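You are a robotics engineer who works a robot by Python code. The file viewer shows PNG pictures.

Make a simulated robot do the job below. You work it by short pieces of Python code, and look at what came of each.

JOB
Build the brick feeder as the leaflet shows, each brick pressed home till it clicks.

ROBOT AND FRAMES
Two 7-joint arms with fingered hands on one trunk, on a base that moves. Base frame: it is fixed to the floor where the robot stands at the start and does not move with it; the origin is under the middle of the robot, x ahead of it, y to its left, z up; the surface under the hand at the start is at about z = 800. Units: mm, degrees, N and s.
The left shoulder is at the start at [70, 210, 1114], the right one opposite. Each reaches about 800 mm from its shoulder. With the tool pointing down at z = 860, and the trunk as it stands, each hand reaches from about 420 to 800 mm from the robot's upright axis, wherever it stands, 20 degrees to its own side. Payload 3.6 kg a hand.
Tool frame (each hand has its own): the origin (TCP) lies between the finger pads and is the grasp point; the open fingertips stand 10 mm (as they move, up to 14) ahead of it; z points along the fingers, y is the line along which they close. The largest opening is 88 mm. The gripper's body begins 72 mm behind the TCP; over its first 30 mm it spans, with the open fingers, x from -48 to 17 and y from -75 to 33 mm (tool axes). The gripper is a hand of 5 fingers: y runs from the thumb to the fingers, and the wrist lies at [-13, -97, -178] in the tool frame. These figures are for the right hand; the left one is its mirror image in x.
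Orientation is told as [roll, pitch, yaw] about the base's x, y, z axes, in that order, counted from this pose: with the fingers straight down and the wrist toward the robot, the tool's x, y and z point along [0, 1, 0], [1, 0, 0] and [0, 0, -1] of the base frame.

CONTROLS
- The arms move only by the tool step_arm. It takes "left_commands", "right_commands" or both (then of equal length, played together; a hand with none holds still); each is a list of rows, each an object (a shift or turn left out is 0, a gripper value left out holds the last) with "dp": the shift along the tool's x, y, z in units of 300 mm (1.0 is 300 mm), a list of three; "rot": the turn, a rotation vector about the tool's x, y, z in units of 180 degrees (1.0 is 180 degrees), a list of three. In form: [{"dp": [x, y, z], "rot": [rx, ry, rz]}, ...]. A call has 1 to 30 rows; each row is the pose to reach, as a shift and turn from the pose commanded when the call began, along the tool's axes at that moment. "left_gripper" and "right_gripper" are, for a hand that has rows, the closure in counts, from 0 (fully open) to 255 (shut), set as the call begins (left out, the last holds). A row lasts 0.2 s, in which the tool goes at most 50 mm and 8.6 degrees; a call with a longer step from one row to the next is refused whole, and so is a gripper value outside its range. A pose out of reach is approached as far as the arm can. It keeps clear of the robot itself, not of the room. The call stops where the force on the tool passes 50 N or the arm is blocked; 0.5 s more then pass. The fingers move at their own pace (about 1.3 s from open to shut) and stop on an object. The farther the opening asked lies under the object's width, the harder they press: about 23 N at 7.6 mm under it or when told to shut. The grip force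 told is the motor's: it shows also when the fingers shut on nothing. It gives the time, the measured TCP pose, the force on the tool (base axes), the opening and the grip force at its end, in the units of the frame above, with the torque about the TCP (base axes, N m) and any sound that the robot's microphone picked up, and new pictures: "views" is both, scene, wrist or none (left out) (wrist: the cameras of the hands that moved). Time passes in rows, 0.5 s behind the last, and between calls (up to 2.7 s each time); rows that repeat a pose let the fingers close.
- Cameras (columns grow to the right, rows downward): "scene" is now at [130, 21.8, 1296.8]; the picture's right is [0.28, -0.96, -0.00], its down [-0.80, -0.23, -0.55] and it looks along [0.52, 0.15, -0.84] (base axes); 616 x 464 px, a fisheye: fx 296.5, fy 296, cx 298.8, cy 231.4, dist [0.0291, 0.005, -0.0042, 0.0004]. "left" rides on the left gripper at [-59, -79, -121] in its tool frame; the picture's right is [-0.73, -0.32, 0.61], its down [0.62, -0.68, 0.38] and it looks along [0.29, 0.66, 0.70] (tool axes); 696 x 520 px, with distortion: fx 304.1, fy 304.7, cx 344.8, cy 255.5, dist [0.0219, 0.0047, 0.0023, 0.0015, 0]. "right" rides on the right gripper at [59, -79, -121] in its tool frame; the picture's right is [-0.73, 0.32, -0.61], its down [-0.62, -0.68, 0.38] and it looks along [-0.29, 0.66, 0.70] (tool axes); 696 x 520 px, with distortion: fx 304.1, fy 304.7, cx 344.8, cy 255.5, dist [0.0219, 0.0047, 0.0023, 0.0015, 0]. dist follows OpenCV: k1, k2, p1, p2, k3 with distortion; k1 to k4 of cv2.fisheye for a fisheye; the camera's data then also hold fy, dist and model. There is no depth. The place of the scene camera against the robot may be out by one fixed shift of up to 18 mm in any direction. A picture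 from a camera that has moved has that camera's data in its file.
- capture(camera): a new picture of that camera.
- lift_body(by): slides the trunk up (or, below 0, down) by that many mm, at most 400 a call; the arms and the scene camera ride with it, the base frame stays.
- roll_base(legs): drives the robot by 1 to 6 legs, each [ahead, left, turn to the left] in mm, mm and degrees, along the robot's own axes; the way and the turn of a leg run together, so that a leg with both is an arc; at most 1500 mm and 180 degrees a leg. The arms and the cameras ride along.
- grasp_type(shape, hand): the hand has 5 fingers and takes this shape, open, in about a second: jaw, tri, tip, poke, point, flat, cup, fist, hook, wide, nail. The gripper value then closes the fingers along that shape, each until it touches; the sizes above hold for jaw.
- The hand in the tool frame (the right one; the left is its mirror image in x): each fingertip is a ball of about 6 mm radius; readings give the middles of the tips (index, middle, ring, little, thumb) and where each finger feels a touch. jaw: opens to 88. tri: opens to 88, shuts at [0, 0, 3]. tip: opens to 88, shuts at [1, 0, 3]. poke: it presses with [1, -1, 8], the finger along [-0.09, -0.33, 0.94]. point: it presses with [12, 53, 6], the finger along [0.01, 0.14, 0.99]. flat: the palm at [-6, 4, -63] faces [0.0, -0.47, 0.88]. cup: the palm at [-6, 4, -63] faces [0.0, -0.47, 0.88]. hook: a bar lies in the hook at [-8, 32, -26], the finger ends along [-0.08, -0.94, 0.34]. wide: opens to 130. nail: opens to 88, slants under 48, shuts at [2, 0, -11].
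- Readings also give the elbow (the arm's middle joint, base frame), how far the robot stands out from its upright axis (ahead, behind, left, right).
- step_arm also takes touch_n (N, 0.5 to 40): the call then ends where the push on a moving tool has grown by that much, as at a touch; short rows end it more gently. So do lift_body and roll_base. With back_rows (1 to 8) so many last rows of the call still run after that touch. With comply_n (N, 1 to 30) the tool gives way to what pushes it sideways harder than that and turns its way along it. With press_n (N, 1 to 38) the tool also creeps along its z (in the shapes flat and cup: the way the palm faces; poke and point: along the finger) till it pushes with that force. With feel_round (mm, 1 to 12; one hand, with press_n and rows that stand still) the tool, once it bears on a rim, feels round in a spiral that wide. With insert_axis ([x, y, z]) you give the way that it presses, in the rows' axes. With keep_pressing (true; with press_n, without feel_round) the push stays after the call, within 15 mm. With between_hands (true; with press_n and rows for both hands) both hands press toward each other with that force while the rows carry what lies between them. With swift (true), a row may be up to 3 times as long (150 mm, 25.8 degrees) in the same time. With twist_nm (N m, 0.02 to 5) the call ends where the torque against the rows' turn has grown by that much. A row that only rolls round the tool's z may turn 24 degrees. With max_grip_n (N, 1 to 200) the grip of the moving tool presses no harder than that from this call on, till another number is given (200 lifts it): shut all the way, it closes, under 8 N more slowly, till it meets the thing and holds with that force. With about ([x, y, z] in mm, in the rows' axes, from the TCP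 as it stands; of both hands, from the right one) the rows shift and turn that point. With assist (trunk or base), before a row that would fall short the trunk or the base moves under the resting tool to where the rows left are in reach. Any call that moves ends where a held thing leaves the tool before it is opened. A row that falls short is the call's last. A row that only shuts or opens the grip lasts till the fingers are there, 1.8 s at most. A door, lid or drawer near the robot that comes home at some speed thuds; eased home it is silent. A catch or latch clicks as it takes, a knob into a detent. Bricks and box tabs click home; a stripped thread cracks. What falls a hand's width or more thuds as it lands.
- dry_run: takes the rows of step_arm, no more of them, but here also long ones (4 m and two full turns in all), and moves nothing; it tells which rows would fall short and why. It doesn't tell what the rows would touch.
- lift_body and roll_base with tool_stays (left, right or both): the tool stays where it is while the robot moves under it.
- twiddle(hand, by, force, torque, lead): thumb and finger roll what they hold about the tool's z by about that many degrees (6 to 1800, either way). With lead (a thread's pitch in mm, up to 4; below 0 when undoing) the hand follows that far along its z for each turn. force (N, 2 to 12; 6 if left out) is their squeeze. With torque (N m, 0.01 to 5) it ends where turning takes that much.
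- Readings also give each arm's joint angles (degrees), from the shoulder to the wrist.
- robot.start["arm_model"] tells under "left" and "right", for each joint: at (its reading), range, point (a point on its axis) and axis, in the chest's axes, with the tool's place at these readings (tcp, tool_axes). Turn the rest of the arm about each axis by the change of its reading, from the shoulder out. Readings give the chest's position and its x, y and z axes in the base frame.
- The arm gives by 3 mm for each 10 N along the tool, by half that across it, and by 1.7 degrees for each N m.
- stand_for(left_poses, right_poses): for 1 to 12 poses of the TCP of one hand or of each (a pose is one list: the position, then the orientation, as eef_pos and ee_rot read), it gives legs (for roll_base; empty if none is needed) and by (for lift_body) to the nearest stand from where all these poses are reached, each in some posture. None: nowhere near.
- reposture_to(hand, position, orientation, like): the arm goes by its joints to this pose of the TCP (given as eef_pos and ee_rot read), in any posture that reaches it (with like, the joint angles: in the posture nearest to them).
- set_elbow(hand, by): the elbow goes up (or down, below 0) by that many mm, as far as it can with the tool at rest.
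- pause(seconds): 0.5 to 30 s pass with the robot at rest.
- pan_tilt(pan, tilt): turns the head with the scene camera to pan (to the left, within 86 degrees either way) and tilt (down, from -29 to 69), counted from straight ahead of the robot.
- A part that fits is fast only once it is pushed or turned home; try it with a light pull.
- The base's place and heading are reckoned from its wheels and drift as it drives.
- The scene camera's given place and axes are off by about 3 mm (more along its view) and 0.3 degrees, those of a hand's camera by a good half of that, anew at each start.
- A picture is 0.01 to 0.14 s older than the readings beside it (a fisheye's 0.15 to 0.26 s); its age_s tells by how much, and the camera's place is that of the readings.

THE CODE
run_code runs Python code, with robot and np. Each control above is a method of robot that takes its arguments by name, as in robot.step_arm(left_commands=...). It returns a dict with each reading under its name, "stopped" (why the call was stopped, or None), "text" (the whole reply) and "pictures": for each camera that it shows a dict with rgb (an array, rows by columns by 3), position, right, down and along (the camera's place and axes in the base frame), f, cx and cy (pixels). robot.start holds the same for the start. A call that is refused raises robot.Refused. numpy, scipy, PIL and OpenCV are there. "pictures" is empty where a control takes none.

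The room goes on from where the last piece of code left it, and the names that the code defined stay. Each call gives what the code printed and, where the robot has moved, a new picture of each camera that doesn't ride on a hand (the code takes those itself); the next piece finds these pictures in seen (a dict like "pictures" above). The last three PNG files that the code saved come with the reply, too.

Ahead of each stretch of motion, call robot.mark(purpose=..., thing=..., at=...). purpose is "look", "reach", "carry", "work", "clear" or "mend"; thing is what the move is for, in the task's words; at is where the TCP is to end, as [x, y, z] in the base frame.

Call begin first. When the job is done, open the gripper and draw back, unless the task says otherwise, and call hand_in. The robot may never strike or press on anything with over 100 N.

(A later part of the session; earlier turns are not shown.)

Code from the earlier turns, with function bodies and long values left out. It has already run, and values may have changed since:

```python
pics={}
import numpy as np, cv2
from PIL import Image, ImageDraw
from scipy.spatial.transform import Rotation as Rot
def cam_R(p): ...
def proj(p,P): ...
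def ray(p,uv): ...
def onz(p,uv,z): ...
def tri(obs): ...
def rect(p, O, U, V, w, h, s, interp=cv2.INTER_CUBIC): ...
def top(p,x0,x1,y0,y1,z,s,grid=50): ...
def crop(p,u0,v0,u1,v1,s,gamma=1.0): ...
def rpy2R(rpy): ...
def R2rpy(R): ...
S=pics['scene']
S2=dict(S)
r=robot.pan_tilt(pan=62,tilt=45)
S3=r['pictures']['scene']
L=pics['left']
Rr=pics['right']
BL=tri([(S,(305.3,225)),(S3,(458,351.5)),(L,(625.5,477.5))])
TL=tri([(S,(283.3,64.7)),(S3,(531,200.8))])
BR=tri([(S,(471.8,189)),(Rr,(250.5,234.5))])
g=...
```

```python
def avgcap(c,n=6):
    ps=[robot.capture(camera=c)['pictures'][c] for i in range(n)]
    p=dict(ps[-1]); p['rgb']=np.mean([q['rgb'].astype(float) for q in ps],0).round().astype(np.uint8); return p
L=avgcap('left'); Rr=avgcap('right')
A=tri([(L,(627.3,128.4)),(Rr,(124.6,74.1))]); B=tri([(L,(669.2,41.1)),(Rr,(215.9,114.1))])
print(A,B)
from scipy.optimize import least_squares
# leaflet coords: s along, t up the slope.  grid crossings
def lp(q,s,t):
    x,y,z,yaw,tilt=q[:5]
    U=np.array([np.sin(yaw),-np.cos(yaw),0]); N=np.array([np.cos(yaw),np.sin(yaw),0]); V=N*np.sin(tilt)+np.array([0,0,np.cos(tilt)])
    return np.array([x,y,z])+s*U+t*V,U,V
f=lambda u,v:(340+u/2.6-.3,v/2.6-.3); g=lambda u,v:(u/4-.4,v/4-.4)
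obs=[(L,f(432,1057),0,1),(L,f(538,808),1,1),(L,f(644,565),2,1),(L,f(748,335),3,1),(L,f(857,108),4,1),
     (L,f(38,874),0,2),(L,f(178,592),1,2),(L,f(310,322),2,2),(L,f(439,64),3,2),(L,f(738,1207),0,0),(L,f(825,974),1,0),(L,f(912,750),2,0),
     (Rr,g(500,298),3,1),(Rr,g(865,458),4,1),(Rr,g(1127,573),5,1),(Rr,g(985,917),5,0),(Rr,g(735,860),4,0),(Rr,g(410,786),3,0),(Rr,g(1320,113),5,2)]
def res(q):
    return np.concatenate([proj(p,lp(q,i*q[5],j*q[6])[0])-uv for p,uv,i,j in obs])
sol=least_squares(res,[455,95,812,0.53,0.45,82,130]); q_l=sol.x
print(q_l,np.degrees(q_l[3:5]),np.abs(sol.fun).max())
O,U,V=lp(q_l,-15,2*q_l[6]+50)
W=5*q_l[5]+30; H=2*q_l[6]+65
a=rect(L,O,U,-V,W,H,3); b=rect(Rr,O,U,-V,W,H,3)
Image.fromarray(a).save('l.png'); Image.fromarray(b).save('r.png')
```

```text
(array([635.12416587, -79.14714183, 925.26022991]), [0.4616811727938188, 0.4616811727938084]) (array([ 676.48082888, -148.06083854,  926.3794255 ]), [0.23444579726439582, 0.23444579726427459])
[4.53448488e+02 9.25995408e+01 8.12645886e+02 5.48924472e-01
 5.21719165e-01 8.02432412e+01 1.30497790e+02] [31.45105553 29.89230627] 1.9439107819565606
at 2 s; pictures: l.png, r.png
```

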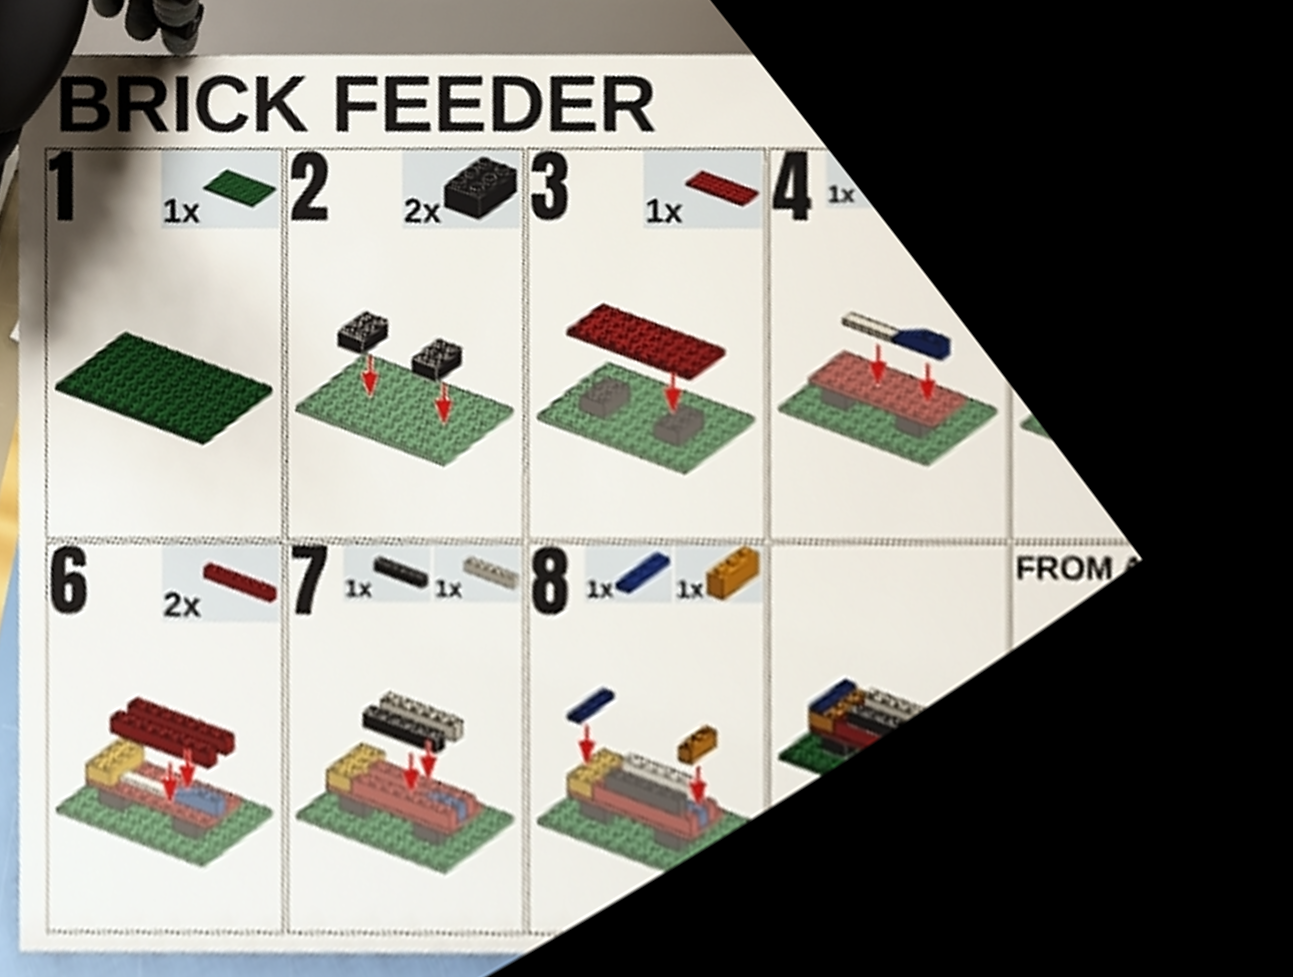

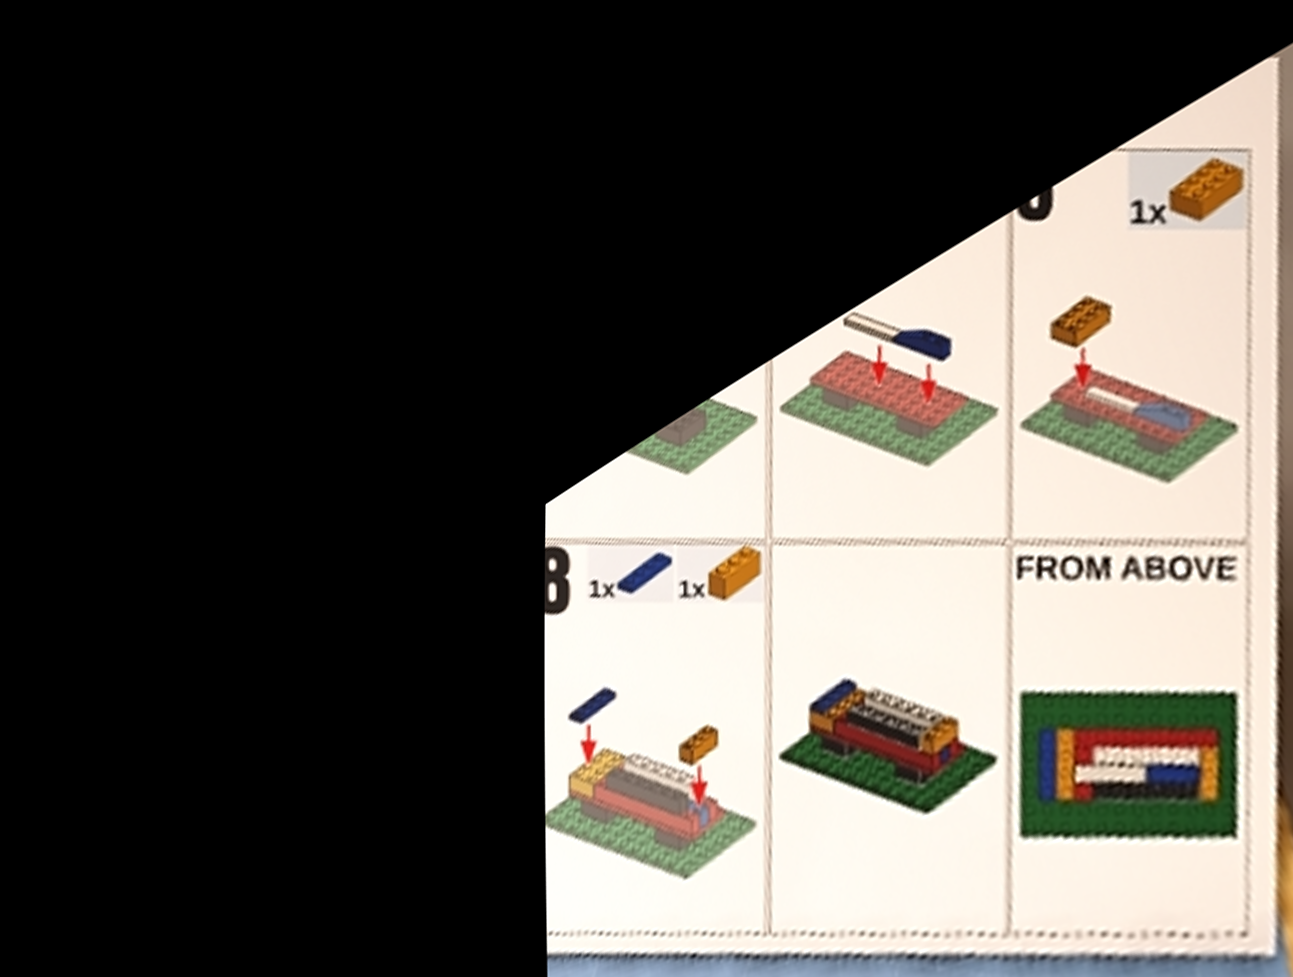

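```python
def cell(p,i,j,s=8,t0=45,h=72):
    O,U,V=lp(q_l,i*q_l[5],(j+1)*q_l[6]-t0)
    return rect(p,O,U,-V,q_l[5],h,s)
a=np.vstack([np.hstack([cell(L,1,1),cell(L,2,1)]),np.hstack([cell(L,3,1),cell(Rr,3,1)])])
b=np.vstack([np.hstack([cell(Rr,4,1),cell(L,0,0)]),np.hstack([cell(L,1,0),cell(Rr,2,0)])])
c=np.hstack([cell(Rr,3,0),cell(Rr,4,0)])
Image.fromarray(a).save('s.png');Image.fromarray(b).save('l.png');Image.fromarray(c).save('r.png')
```

```text
at 2 s; pictures: s.png, l.png, r.png
```

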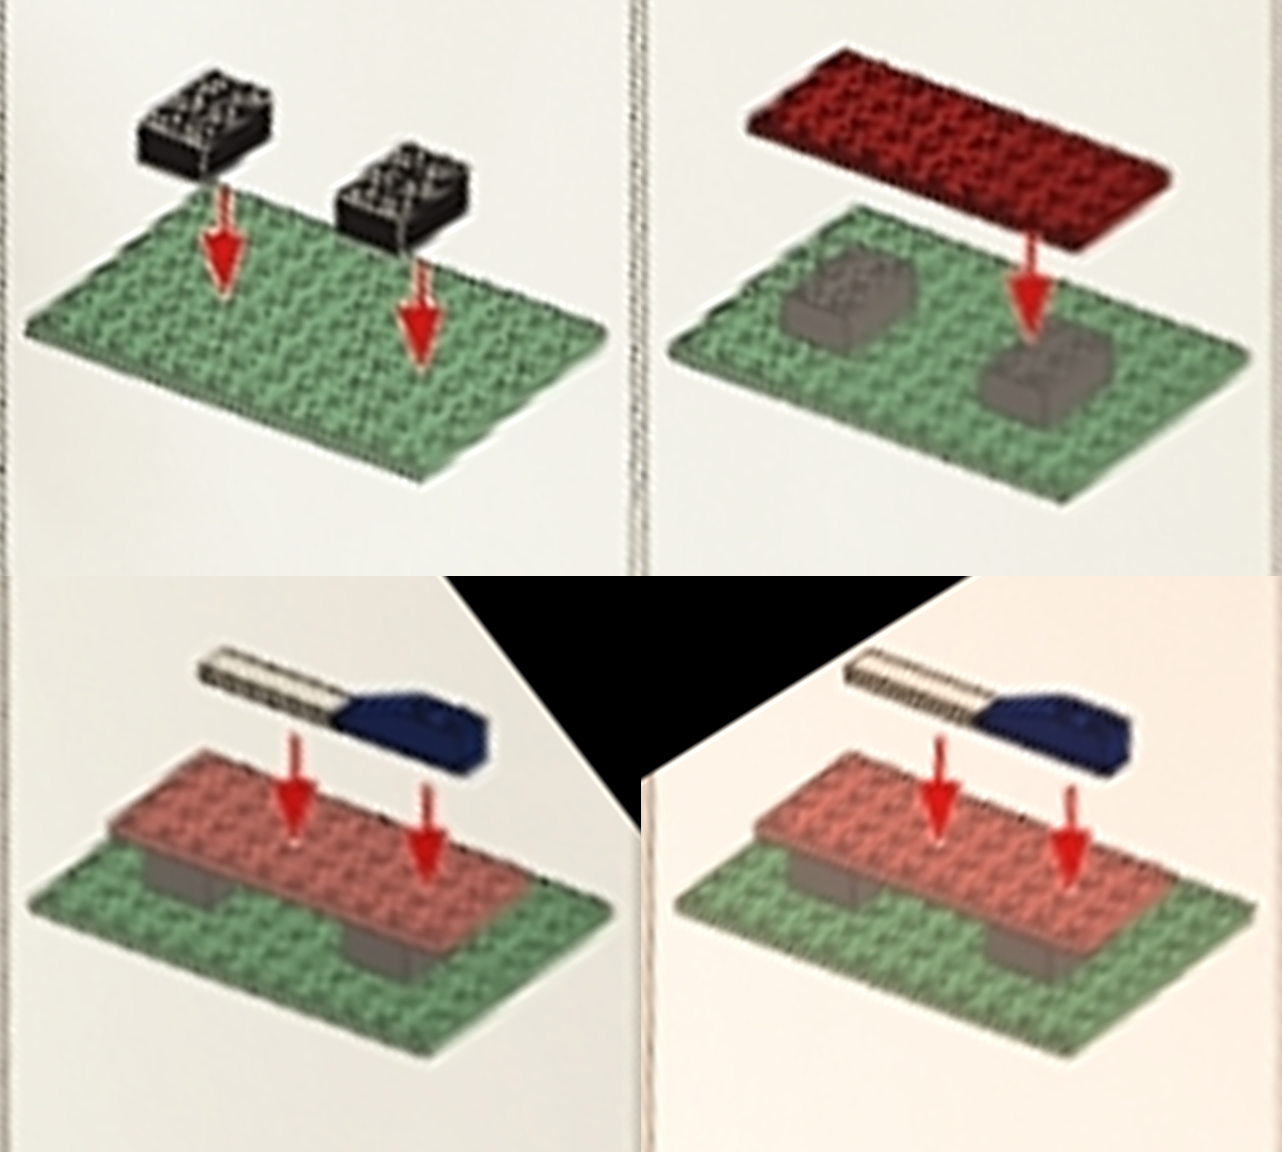

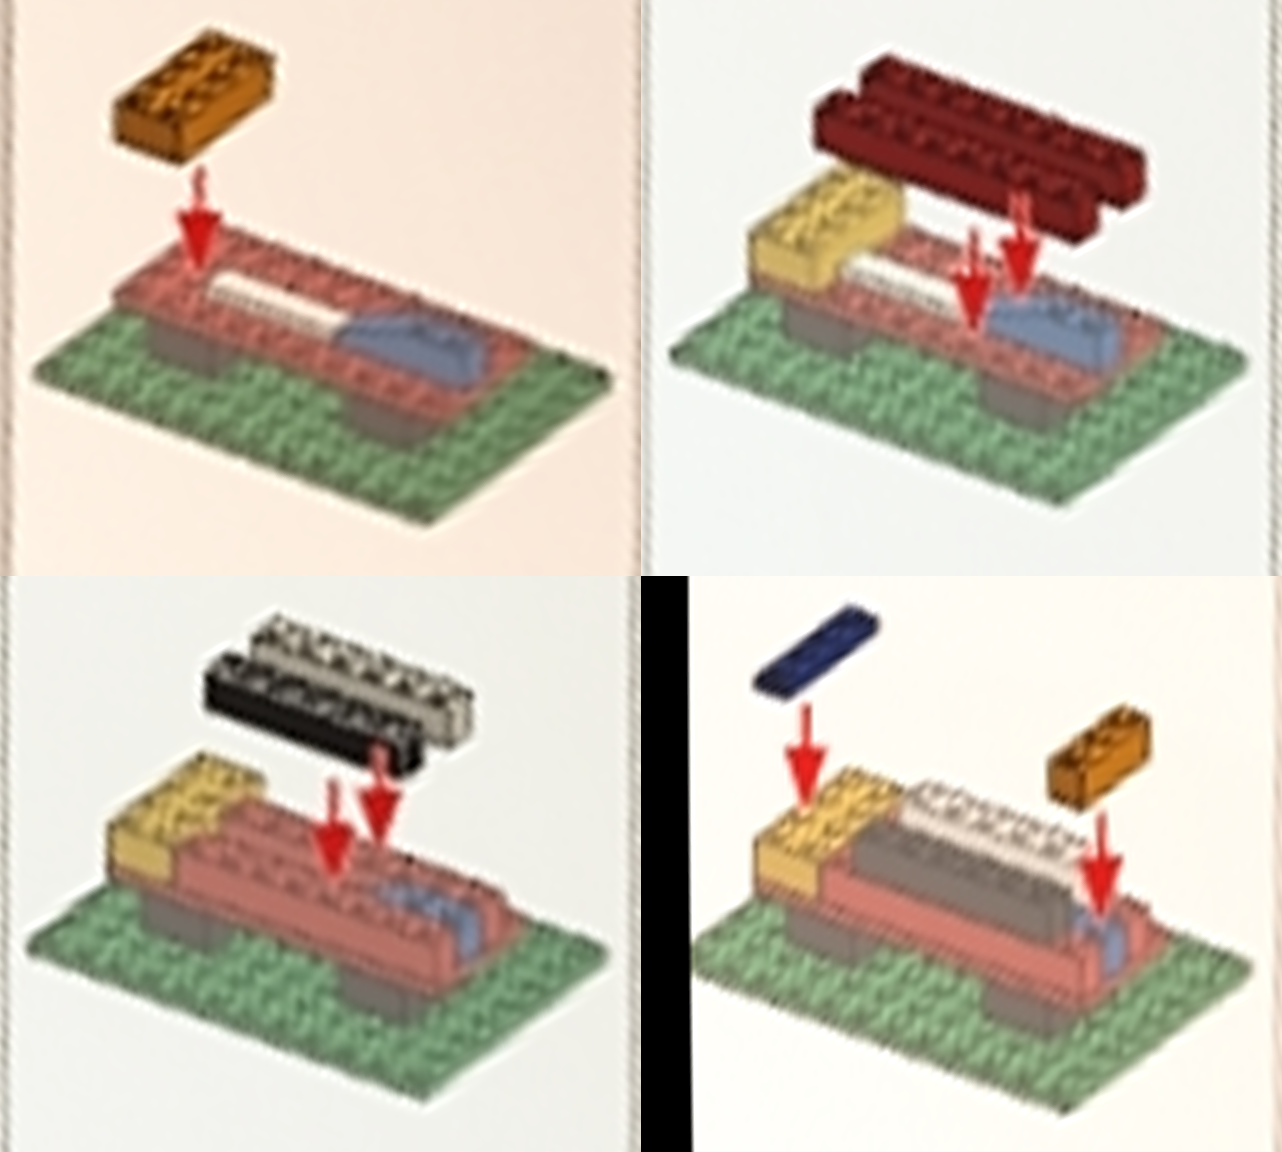

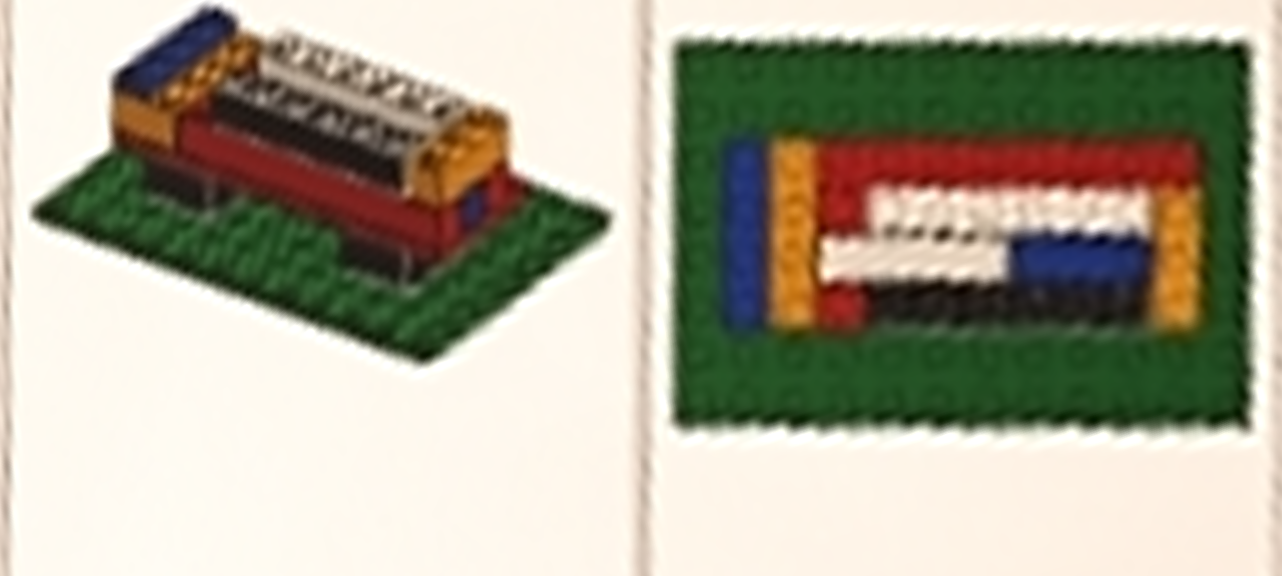

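```python
src2 = r'''
from scipy.interpolate import PchipInterpolator
from scipy.spatial.transform import RotationSpline, Slerp
ST={'r':None}
def upd(r):
    if 'left_eef_pos' in r: ST['r']=r
    return r
def pose(h,r=None):
    r=r or ST['r']; return np.array(r[h+'_eef_pos'],float), rpy2R(r[h+'_ee_rot'])
def rel(p0,Ra,p,R):
    return {'dp':[float(x) for x in Ra.T@(np.asarray(p,float)-p0)/300.],'rot':[float(x) for x in Rot.from_matrix(Ra.T@R).as_rotvec()/np.pi]}
def asR(R): 
    R=np.asarray(R,float); return rpy2R(R) if R.shape==(3,) else R
def path(p0,Ra,wps,v=40.,w=7.5,n=None,ease=True):
    Ps=[p0]+[np.asarray(p,float) for p,R in wps]; Rs=[Ra]+[asR(R) for p,R in wps]
    d=[max(np.linalg.norm(Ps[i+1]-Ps[i])/v,np.degrees(Rot.from_matrix(Rs[i].T@Rs[i+1]).magnitude())/w,1e-3) for i in range(len(wps))]
    t=np.r_[0,np.cumsum(d)]
    fp=PchipInterpolator(t,np.array(Ps)); fr=Slerp(t,Rot.from_matrix(np.array(Rs)))
    N=n or max(1,int(np.ceil(t[-1]*(1.0 if not ease else 1.0)))+(2 if ease and t[-1]>1.5 else 0))
    while True:
        if ease and N>=4:
            sp=np.ones(N); sp[0]=.45; sp[-1]=.3; sp[-2]=.7; sp[1]=.85
        else: sp=np.ones(N)
        tt=np.minimum(np.cumsum(sp)/sp.sum()*t[-1],t[-1])
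        P=fp(tt); R=fr(tt).as_matrix()
        PP=np.vstack([p0,P]); RR=np.concatenate([Ra[None],R])
        ok=np.linalg.norm(np.diff(PP,axis=0),axis=1).max()<=min(49,v*1.25) and max(np.degrees(Rot.from_matrix(RR[i].T@RR[i+1]).magnitude()) for i in range(N))<8.5
        if ok or n: break
        N+=1
    return list(zip(P,R))
def mkrows(h,wps,**k):
    p0,Ra=pose(h); return [rel(p0,Ra,p,R) for p,R in path(p0,Ra,wps,**k)]
def brief(r,hs=('left','right')):
    s='t=%.1f stopped=%s'%(r['time'],r['stopped'])
    for h in hs:
        s+='\n %s pos %s rot %s F %s M %s gap %s grip %s elbow %s q %s'%(h,r[h+'_eef_pos'],r[h+'_ee_rot'],r[h+'_wrist_force'],r[h+'_moment'],r[h+'_finger_gap'],r[h+'_grasp_force'],r[h+'_elbow'],r[h+'_joint angles'])
    known=('time','left_','right_','trunk travel','robot x','stands out','chest ','head pan')
    for l in r['text'].split('\n'):
        if not l.startswith(known) or 'touch' in l or 'mean' in l: s+='\n  > '+l
    print(s)
def go(h,wps,grip=None,v=40.,w=7.5,show=True,ease=True,**k):
    rows=mkrows(h,wps,v=v,w=w,ease=ease)
    assert len(rows)<=30,len(rows)
    a={h+'_commands':rows}
    if grip is not None: a[h+'_gripper']=int(grip)
    r=upd(robot.step_arm(**a,**k))
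    if show: brief(r,(h,))
    return r
def dry(h,wps,**k):
    r=robot.dry_run(**{h+'_commands':mkrows(h,wps,**k)}); print(r['text']); return r
CAM={'left':(np.array([-59,-79,-121.]),np.array([[-0.73,-0.32,0.61],[0.62,-0.68,0.38],[0.29,0.66,0.70]])),
     'right':(np.array([59,-79,-121.]),np.array([[-0.73,0.32,-0.61],[-0.62,-0.68,0.38],[-0.29,0.66,0.70]]))}
def simcam(h,p,R,like):
    R=asR(R); c=dict(like); c['position']=np.asarray(p,float)+R@CAM[h][0]
    c['right'],c['down'],c['along']=[R@a for a in CAM[h][1]]; return c
'''
open('h2.py','w').write(src2); exec(src2)
upd(r)
for P,E in [([660,130,1200],[0,0,-45]),([680,120,1220],[0,10,-50])]:
    c=simcam('left',P,E,L)
    print(c['position'], proj(c,[[622,205,803],[810,207,803],[840,-155,803],[960,-140,803],[780,30,803]]).round())
    rr=dry('left',[(P,E)])
print(rr.keys())
```

```text
[ 562.4192642   144.14213562 1321.        ] [[550. 459.]
 [413. 402.]
 [440. 212.]
 [389. 220.]
 [451. 303.]]
every row is in reach
left fingertips at the last pose, as now bent (base frame): [[690.0, 93.0, 1199.0], [700.0, 102.0, 1198.0], [710.0, 112.0, 1201.0], [718.0, 122.0, 1217.0], [623.0, 166.0, 1199.0]]
[ 598.3005089   125.57795625 1352.87994415] [[535. 410.]
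 [408. 380.]
 [412. 194.]
 [361. 206.]
 [433. 282.]]
left hand would fall short: row 7, 8, 9 (row 7: joint 6 at its end (1 is at the shoulder); short by 14.0 mm and 4.0 degrees; the last pose is in reach with the trunk moved by 150.0 mm; with assist the robot looks for a place from which the rows are in reach)
left fingertips at the last pose, as now bent (base frame): [[705.0, 81.0, 1210.0], [717.0, 89.0, 1209.0], [728.0, 98.0, 1212.0], [738.0, 106.0, 1228.0], [647.0, 159.0, 1228.0]]
dict_keys(['stopped', 'text', 'left hand would fall short', 'left fingertips at the last pose, as now bent (base frame)', 'pictures'])
at 2 s; pictures: scene
```

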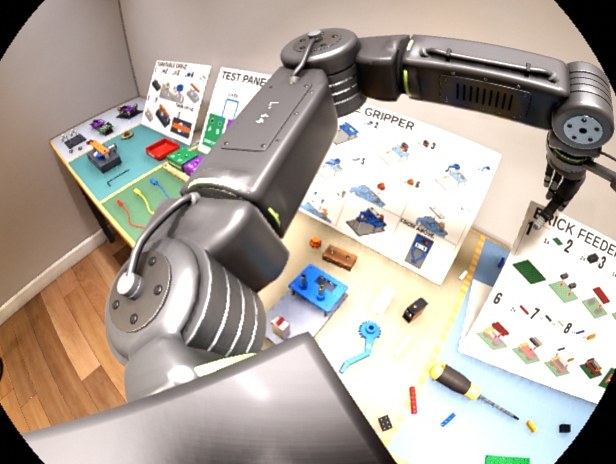

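```python
P,E=[665,115,1200],[0,0,-35]
c=simcam('left',P,E,L)
print(c['position'], proj(c,[[622,205,803],[810,207,803],[840,-155,803],[960,-140,803],[780,30,803]]).round())
wps=[([565,135,1125],[0,0,-5]),(P,E)]
rr=dry('left',wps)
if 'every row' in rr['text']:
    robot.mark(purpose='look',thing='bricks behind the leaflet',at=P)
    r=go('left',wps,views='wrist')
    L1=avgcap('left',4)
    crop(L1,0,0,696,520,2).save('l.png')
```

```text
[ 566.44597876  111.98256786 1321.        ] [[538. 473.]
 [410. 393.]
 [469. 205.]
 [413. 207.]
 [464. 302.]]
every row is in reach
left fingertips at the last pose, as now bent (base frame): [[701.0, 84.0, 1199.0], [710.0, 95.0, 1198.0], [718.0, 106.0, 1201.0], [723.0, 118.0, 1217.0], [622.0, 144.0, 1199.0]]
t=4.6 stopped=None
 left pos [663.3, 115.5, 1202.5] rot [-0.2, -0.2, -35.0] F [-0.2, 0.7, -0.2] M [0.0, -0.02, 0.02] gap 87.6 grip 0.2 elbow [332.7, 269.7, 1256.6] q [118.6, 16.7, -93.7, 39.8, 110.8, -76.9, -9.1]
  > left joints allow a turn about the tool's z of: [10.0, -70.0]
at 5 s; pictures: scene, l.png
```

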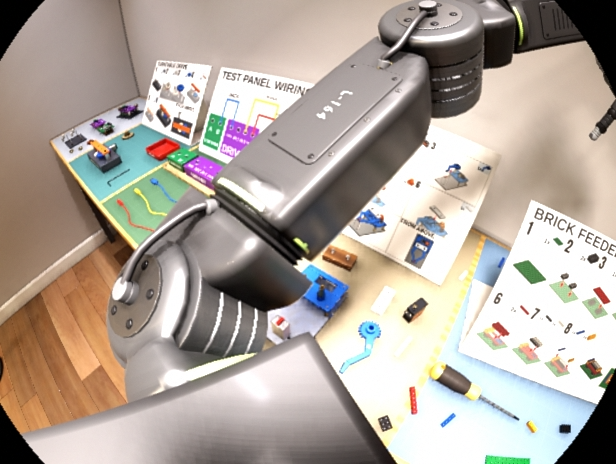

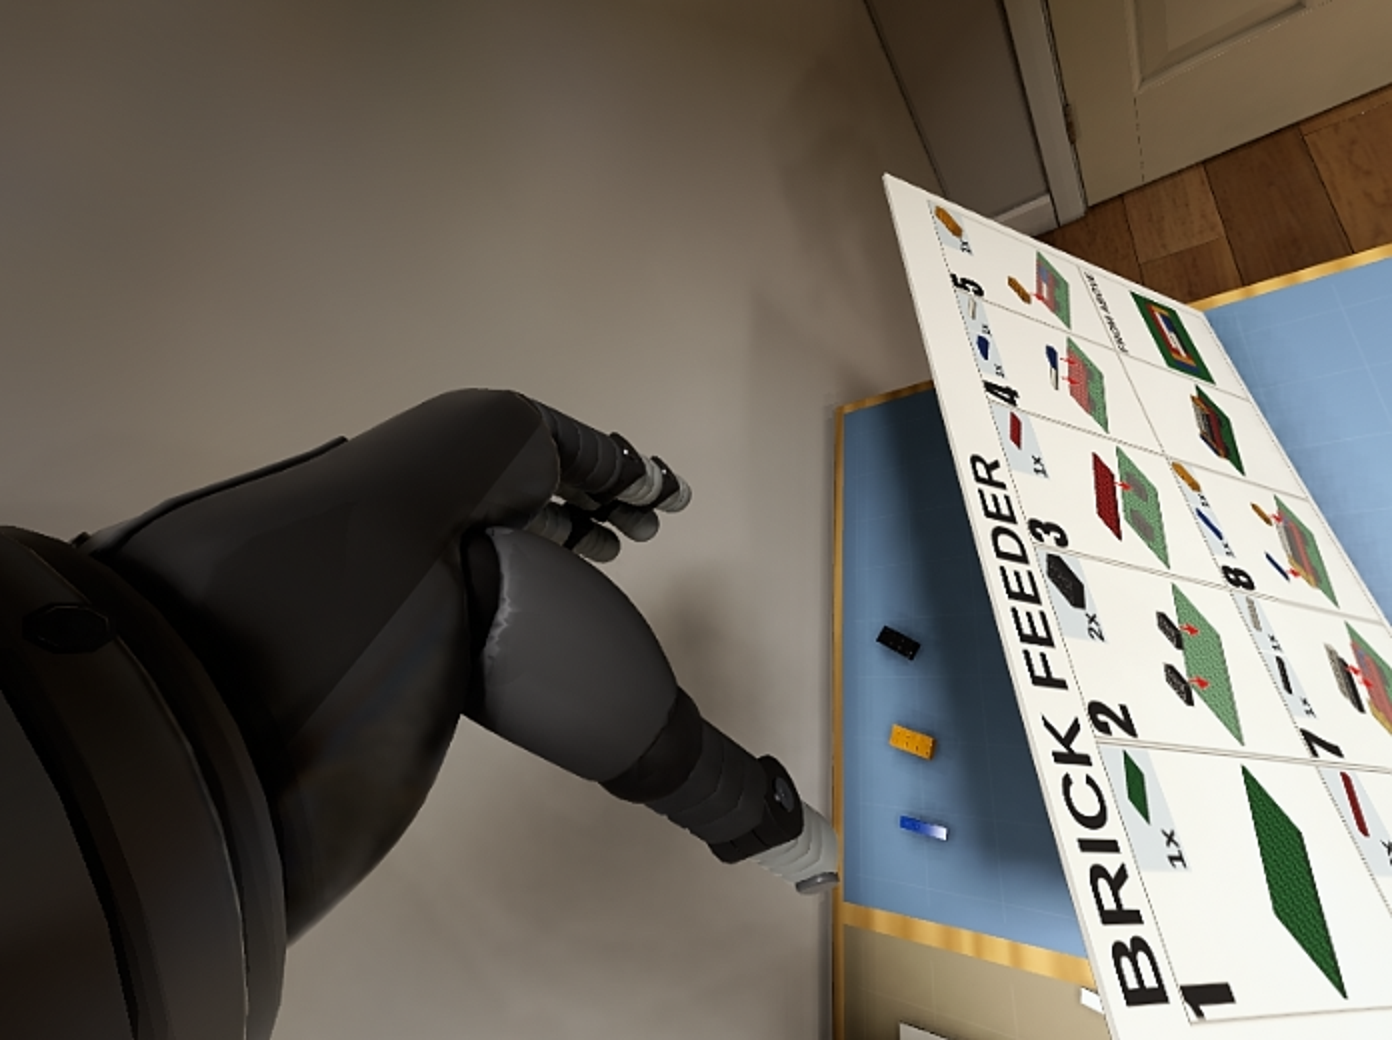

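```python
L1g=dict(L1); L1g['rgb']=(255*(L1['rgb']/255.)**0.6).astype(np.uint8)
top(L1g,560,1000,-200,340,805,2.3).save('s.png')
top(L1g,690,850,0,230,810,5,grid=20).save('l.png')
top(S2,100,700,-420,700,803,1.25).save('r.png')
```

```text
at 5 s; pictures: s.png, l.png, r.png
```

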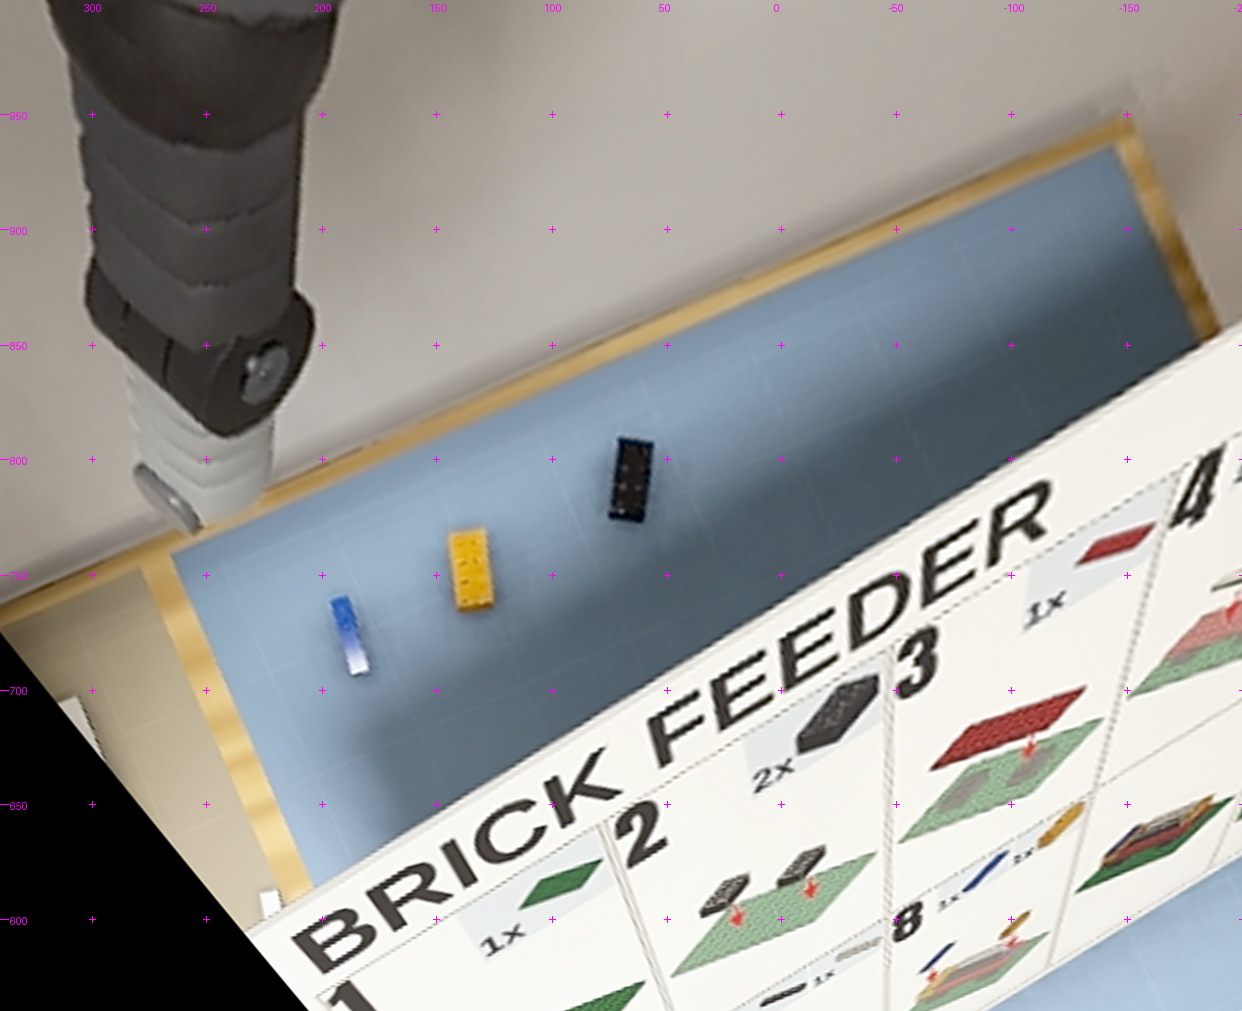

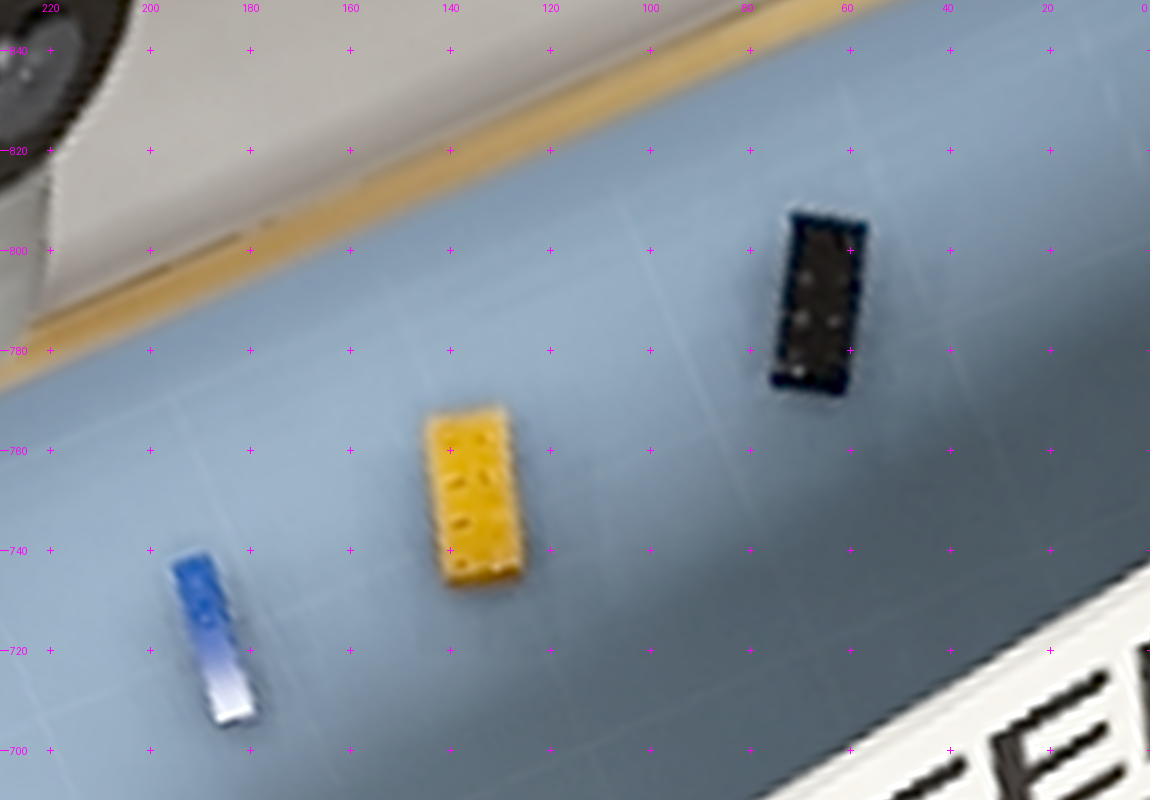

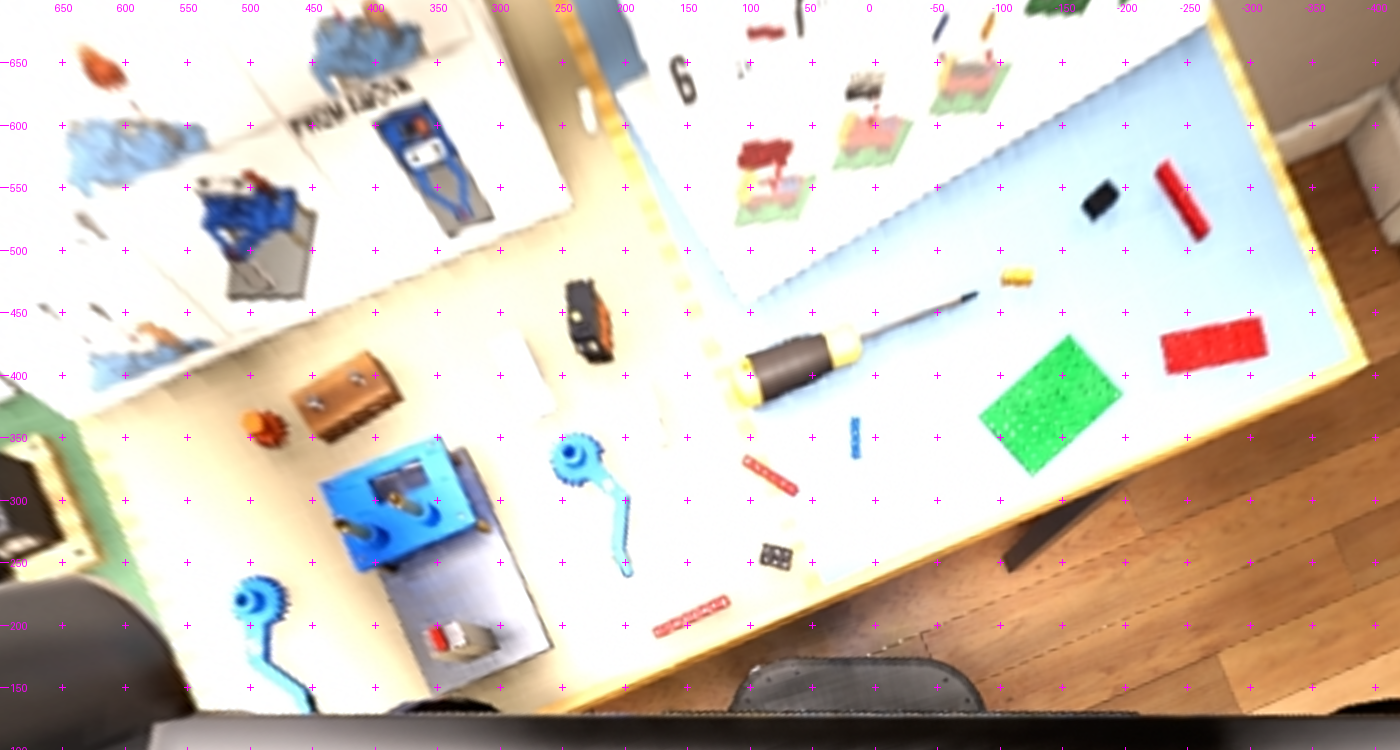

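```python
import time
src3 = r'''
AM=robot.start['arm_model']
def _rot(a,t):
    K=np.array([[0,-a[2],a[1]],[a[2],0,-a[0]],[-a[1],a[0],0]]); return np.eye(3)+np.sin(t)*K+(1-np.cos(t))*K@K
AMn={h:dict(at=np.array(AM[h]['at']),pt=np.array(AM[h]['point']),ax=np.array(AM[h]['axis'])/np.linalg.norm(AM[h]['axis'],axis=1,keepdims=True),tcp=np.array(AM[h]['tcp']),R=Rot.from_matrix(np.array(AM[h]['tool_axes']).T).as_matrix(),rng=np.array(AM[h]['range'])) for h in ('left','right')}
def chest(r=None):
    r=r or ST['r']; return np.array(r['chest position'],float),np.array(r['chest axes'],float).T
def fk(h,q,ch):
    m=AMn[h]; R=ch[1].copy(); t=ch[0].copy(); pts=[];axs=[]
    for i in range(7):
        pts.append(R@m['pt'][i]+t); axs.append(R@m['ax'][i])
        Ri=_rot(m['ax'][i],np.radians(q[i]-m['at'][i])); t=t+R@(m['pt'][i]-Ri@m['pt'][i]); R=R@Ri
    return np.array(pts),np.array(axs),R@m['tcp']+t,R@m['R']
'''
open('h3.py','w').write(src3); exec(src3)
r=ST['r']
pts,axs,t,R=fk('left',r['left_joint angles'],chest()); print(pts.round(),t,R2rpy(R),r['left_eef_pos'])
pts0,axs0,t0,Rt0=fk('left',robot.start['left_joint angles'],chest(robot.start))
print('in tool',((pts0-t0)@Rt0).round(1),(axs0@Rt0).round(2))
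def overlay(p,pts,axs,s=2.2):
    im=crop(p,0,0,p['rgb'].shape[1],p['rgb'].shape[0],s); d=ImageDraw.Draw(im)
    for a,x in zip(pts,axs):
        uv=(proj(p,[a-40*x,a,a+40*x])+.5)*s; d.line([tuple(u) for u in uv],fill=(255,0,0),width=2); d.ellipse([uv[1,0]-3,uv[1,1]-3,uv[1,0]+3,uv[1,1]+3],fill=(0,255,0))
    return im,d
im,d=overlay(S3,pts0,axs0)
def circ(d,p,c,rad,s=2.2,col=(255,255,0)):
    v=c-p['position']; D=np.linalg.norm(v); v/=D; a=np.cross(v,[0,0,1.]); a/=np.linalg.norm(a); b=np.cross(v,a)
    th=np.linspace(0,2*np.pi,40); k=rad*D/np.sqrt(D*D-rad*rad)
    uv=(proj(p,c+k*(np.cos(th)[:,None]*a+np.sin(th)[:,None]*b))+.5)*s; d.line([tuple(u) for u in uv],fill=col)
for c,rad in [(pts0[3],60),(pts0[4],45),((pts0[4]+pts0[5])/2,45),(pts0[5],45),(pts0[6],35),(L['position'],20)]: circ(d,S3,c,rad)
im.save('s.png')
```

```text
[[  71.  141. 1114.]
 [  71.  208. 1114.]
 [ 148.  235. 1156.]
 [ 337.  269. 1257.]
 [ 423.  259. 1302.]
 [ 587.  182. 1381.]
 [ 614.  162. 1338.]] [ 660.09701976  114.66151179 1204.27291948] [ -0.103874    -0.39412993 -35.05722275] [663.3, 115.5, 1202.5]
in tool [[   5.1 -479.9  -36.4]
 [  73.  -479.9  -36.4]
 [ 134.6 -416.5  -62.3]
 [ 256.9 -250.4 -128.5]
 [ 187.9 -184.9 -150.8]
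 [  12.6  -96.9 -177.9]
 [  12.6  -63.8 -134. ]] [[-1.    0.   -0.  ]
 [-0.   -0.38 -0.93]
 [-0.67 -0.69  0.28]
 [ 0.03  0.35  0.94]
 [ 0.89 -0.44  0.14]
 [-0.44 -0.72  0.54]
 [ 0.   -0.6  -0.8 ]]
at 5 s; pictures: s.png
```

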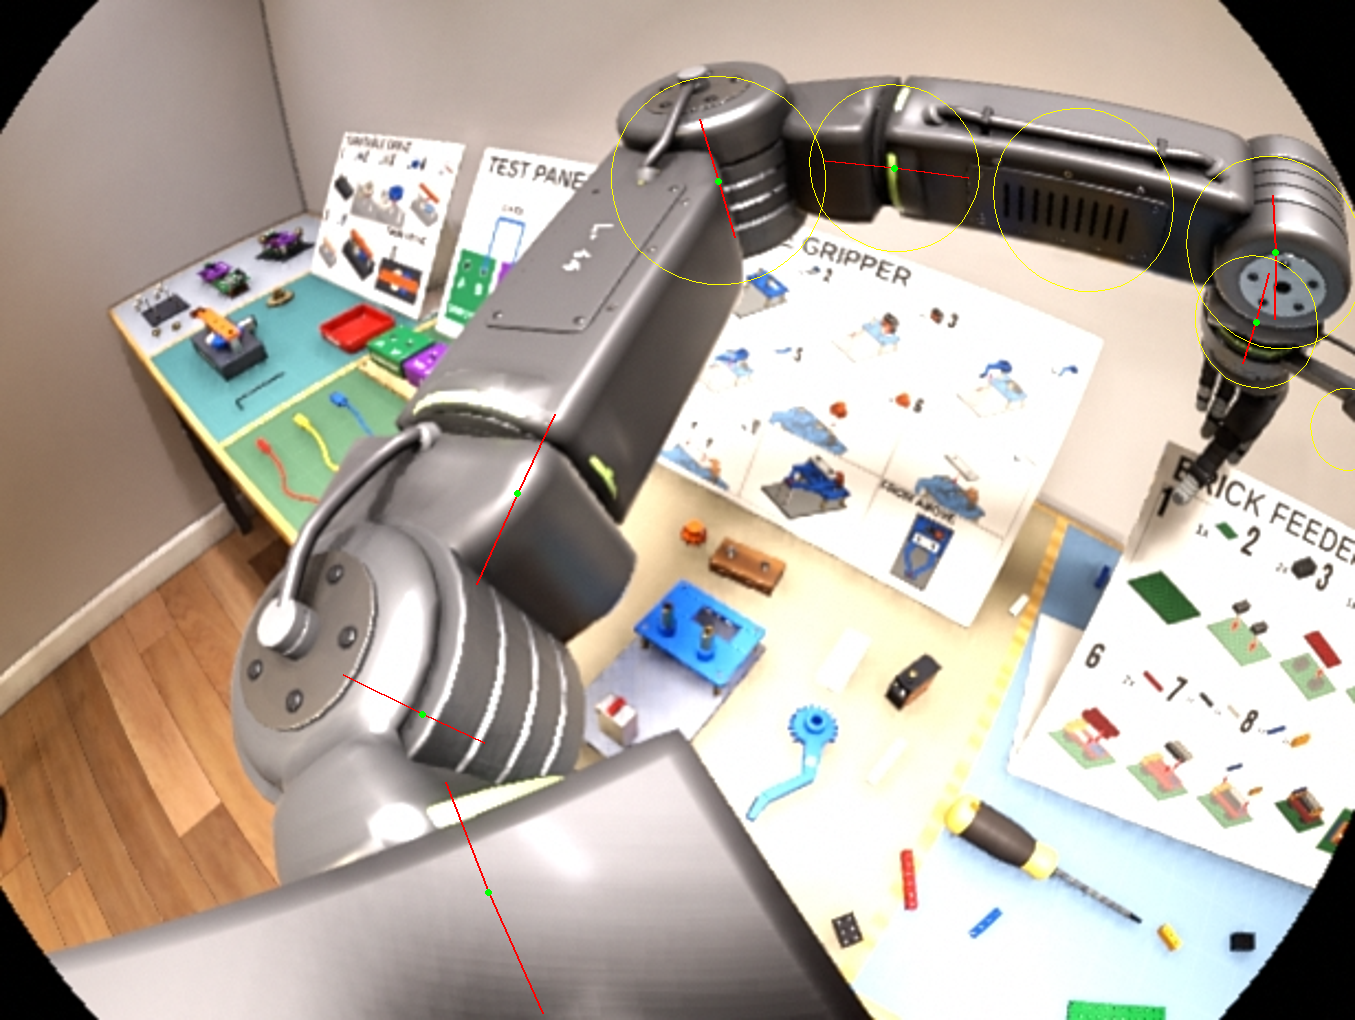

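```python
# leaflet 1 outline: s from -9 to 411, t from -7 to 293
C1=[lp(q_l,s,t)[0] for s,t in [(-8.7,-7),(410.5,-7),(410.5,292.5),(-8.7,292.5)]]
print(np.round(C1,1))
print('L1 check TR',proj(L1,C1[2]),(885/2,174/2),'BR',proj(L1,C1[1]),(1205/2,311/2))
ob=[(S,(305.3,225),C1[0]),(S,(471.8,189),C1[1]),(S,(475.8,60.5),C1[2]),(S,(283.3,64.7),C1[3]),(S3,(458,351.5),C1[0]),(S3,(531,200.8),C1[3])]
def sh(p,d):
    c=dict(p); c['position']=p['position']+d; return c
sol=least_squares(lambda d:np.concatenate([proj(sh(p,d),X)-uv for p,uv,X in ob]),[0,0,0]); dS=sol.x; print('shift',dS,sol.fun.round(1))
Ss,S3s=sh(S2,dS),sh(S3,dS)
for us,ur in [((462.2,274.3),(75,384)),((495,275.7),(166,407)),((497.5,289.5),(148,446)),((464,289),(48,428))]:
    print(tri([(Ss,us),(Rr,ur)]))
print('leaf2 BR',tri([(Ss,(256.5,183.5)),(S3s,(439.7,284.8)),(L,(442.5,443.8))]),'TR',tri([(Ss,(242.5,42)),(S3s,(501.5,154))]),'BL',onz(Ss,[(89.5,205)],806))
a=np.radians(23.0); Nt=np.array([np.cos(a),np.sin(a),0]); Ut=np.array([-np.sin(a),np.cos(a),0])
nu=lambda P:np.round(np.c_[np.atleast_2d(P)@Nt,np.atleast_2d(P)@Ut],0)
print('near edge',nu(onz(Ss,[(180,357.5),(300,352),(400,338),(526,299)],803)))
print('far edge',nu(onz(L1,[(418,203),(416,450),(417,510)],803)))
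print('floor',nu(onz(Ss,[(497,230),(520,228),(533,262),(560,320),(577,385)],0)))
print('base front',nu(onz(Ss,[(265,370),(345,385),(367,415),(243,385)],400)),onz(Ss,[(265,370),(345,385),(367,415),(243,385)],400))
```

```text
[[ 445.9   98.2  806.6]
 [ 664.7 -259.4  806.6]
 [ 792.  -181.5 1066.2]
 [ 573.3  176.1 1066.2]]
L1 check TR [443.12487626  84.84504548] (442.5, 87.0) BR [601.26656216 155.70441563] (602.5, 155.5)
shift [  1.60850482  -1.97455782 -11.62890442] [ 0.4  1.  -0.1 -0.   0.   0.6 -0.3  0.6  0.6 -0.8  0.4 -0.9]
(array([ 425.36363601, -225.66550196,  803.08550578]), [0.24674074518240557, 0.24674074518242534])
(array([ 440.00117183, -302.87566918,  804.47771956]), [0.3624572112831796, 0.362457211283249])
(array([ 409.29829947, -309.13966945,  803.90946474]), [1.065053187492622, 1.0650531874925946])
(array([ 394.46593448, -232.8239317 ,  800.54678838]), [2.1596255492334286, 2.159625549233482])
leaf2 BR (array([522.70603238, 231.52609796, 806.27373481]), [1.531081112433939, 1.6082498975784378, 0.9706394257003512]) TR (array([ 671.18789057,  294.9760831 , 1063.02967704]), [1.012146551462812, 1.0121465514625108]) BL [[360.98263256 623.44192541 806.        ]]
near edge [[ 216.  155.]
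 [ 211.  -44.]
 [ 209. -213.]
 [ 222. -511.]]
far edge [[ 816. -512.]
 [ 813.  -50.]
 [ 810.   22.]]
floor [[  829. -1314.]
 [  821. -1516.]
 [  580. -1486.]
 [  198. -1513.]
 [ -187. -1487.]]
base front [[ 237.   53.]
 [ 165. -169.]
 [  66. -218.]
 [ 197.  121.]] [[ 197.44601612  141.8115046   400.        ]
 [ 217.81348303  -91.33348505  400.        ]
 [ 146.19166061 -174.34047755  400.        ]
 [ 134.61548542  188.24292147  400.        ]]
at 5 s; pictures: none, as the robot has not moved
```

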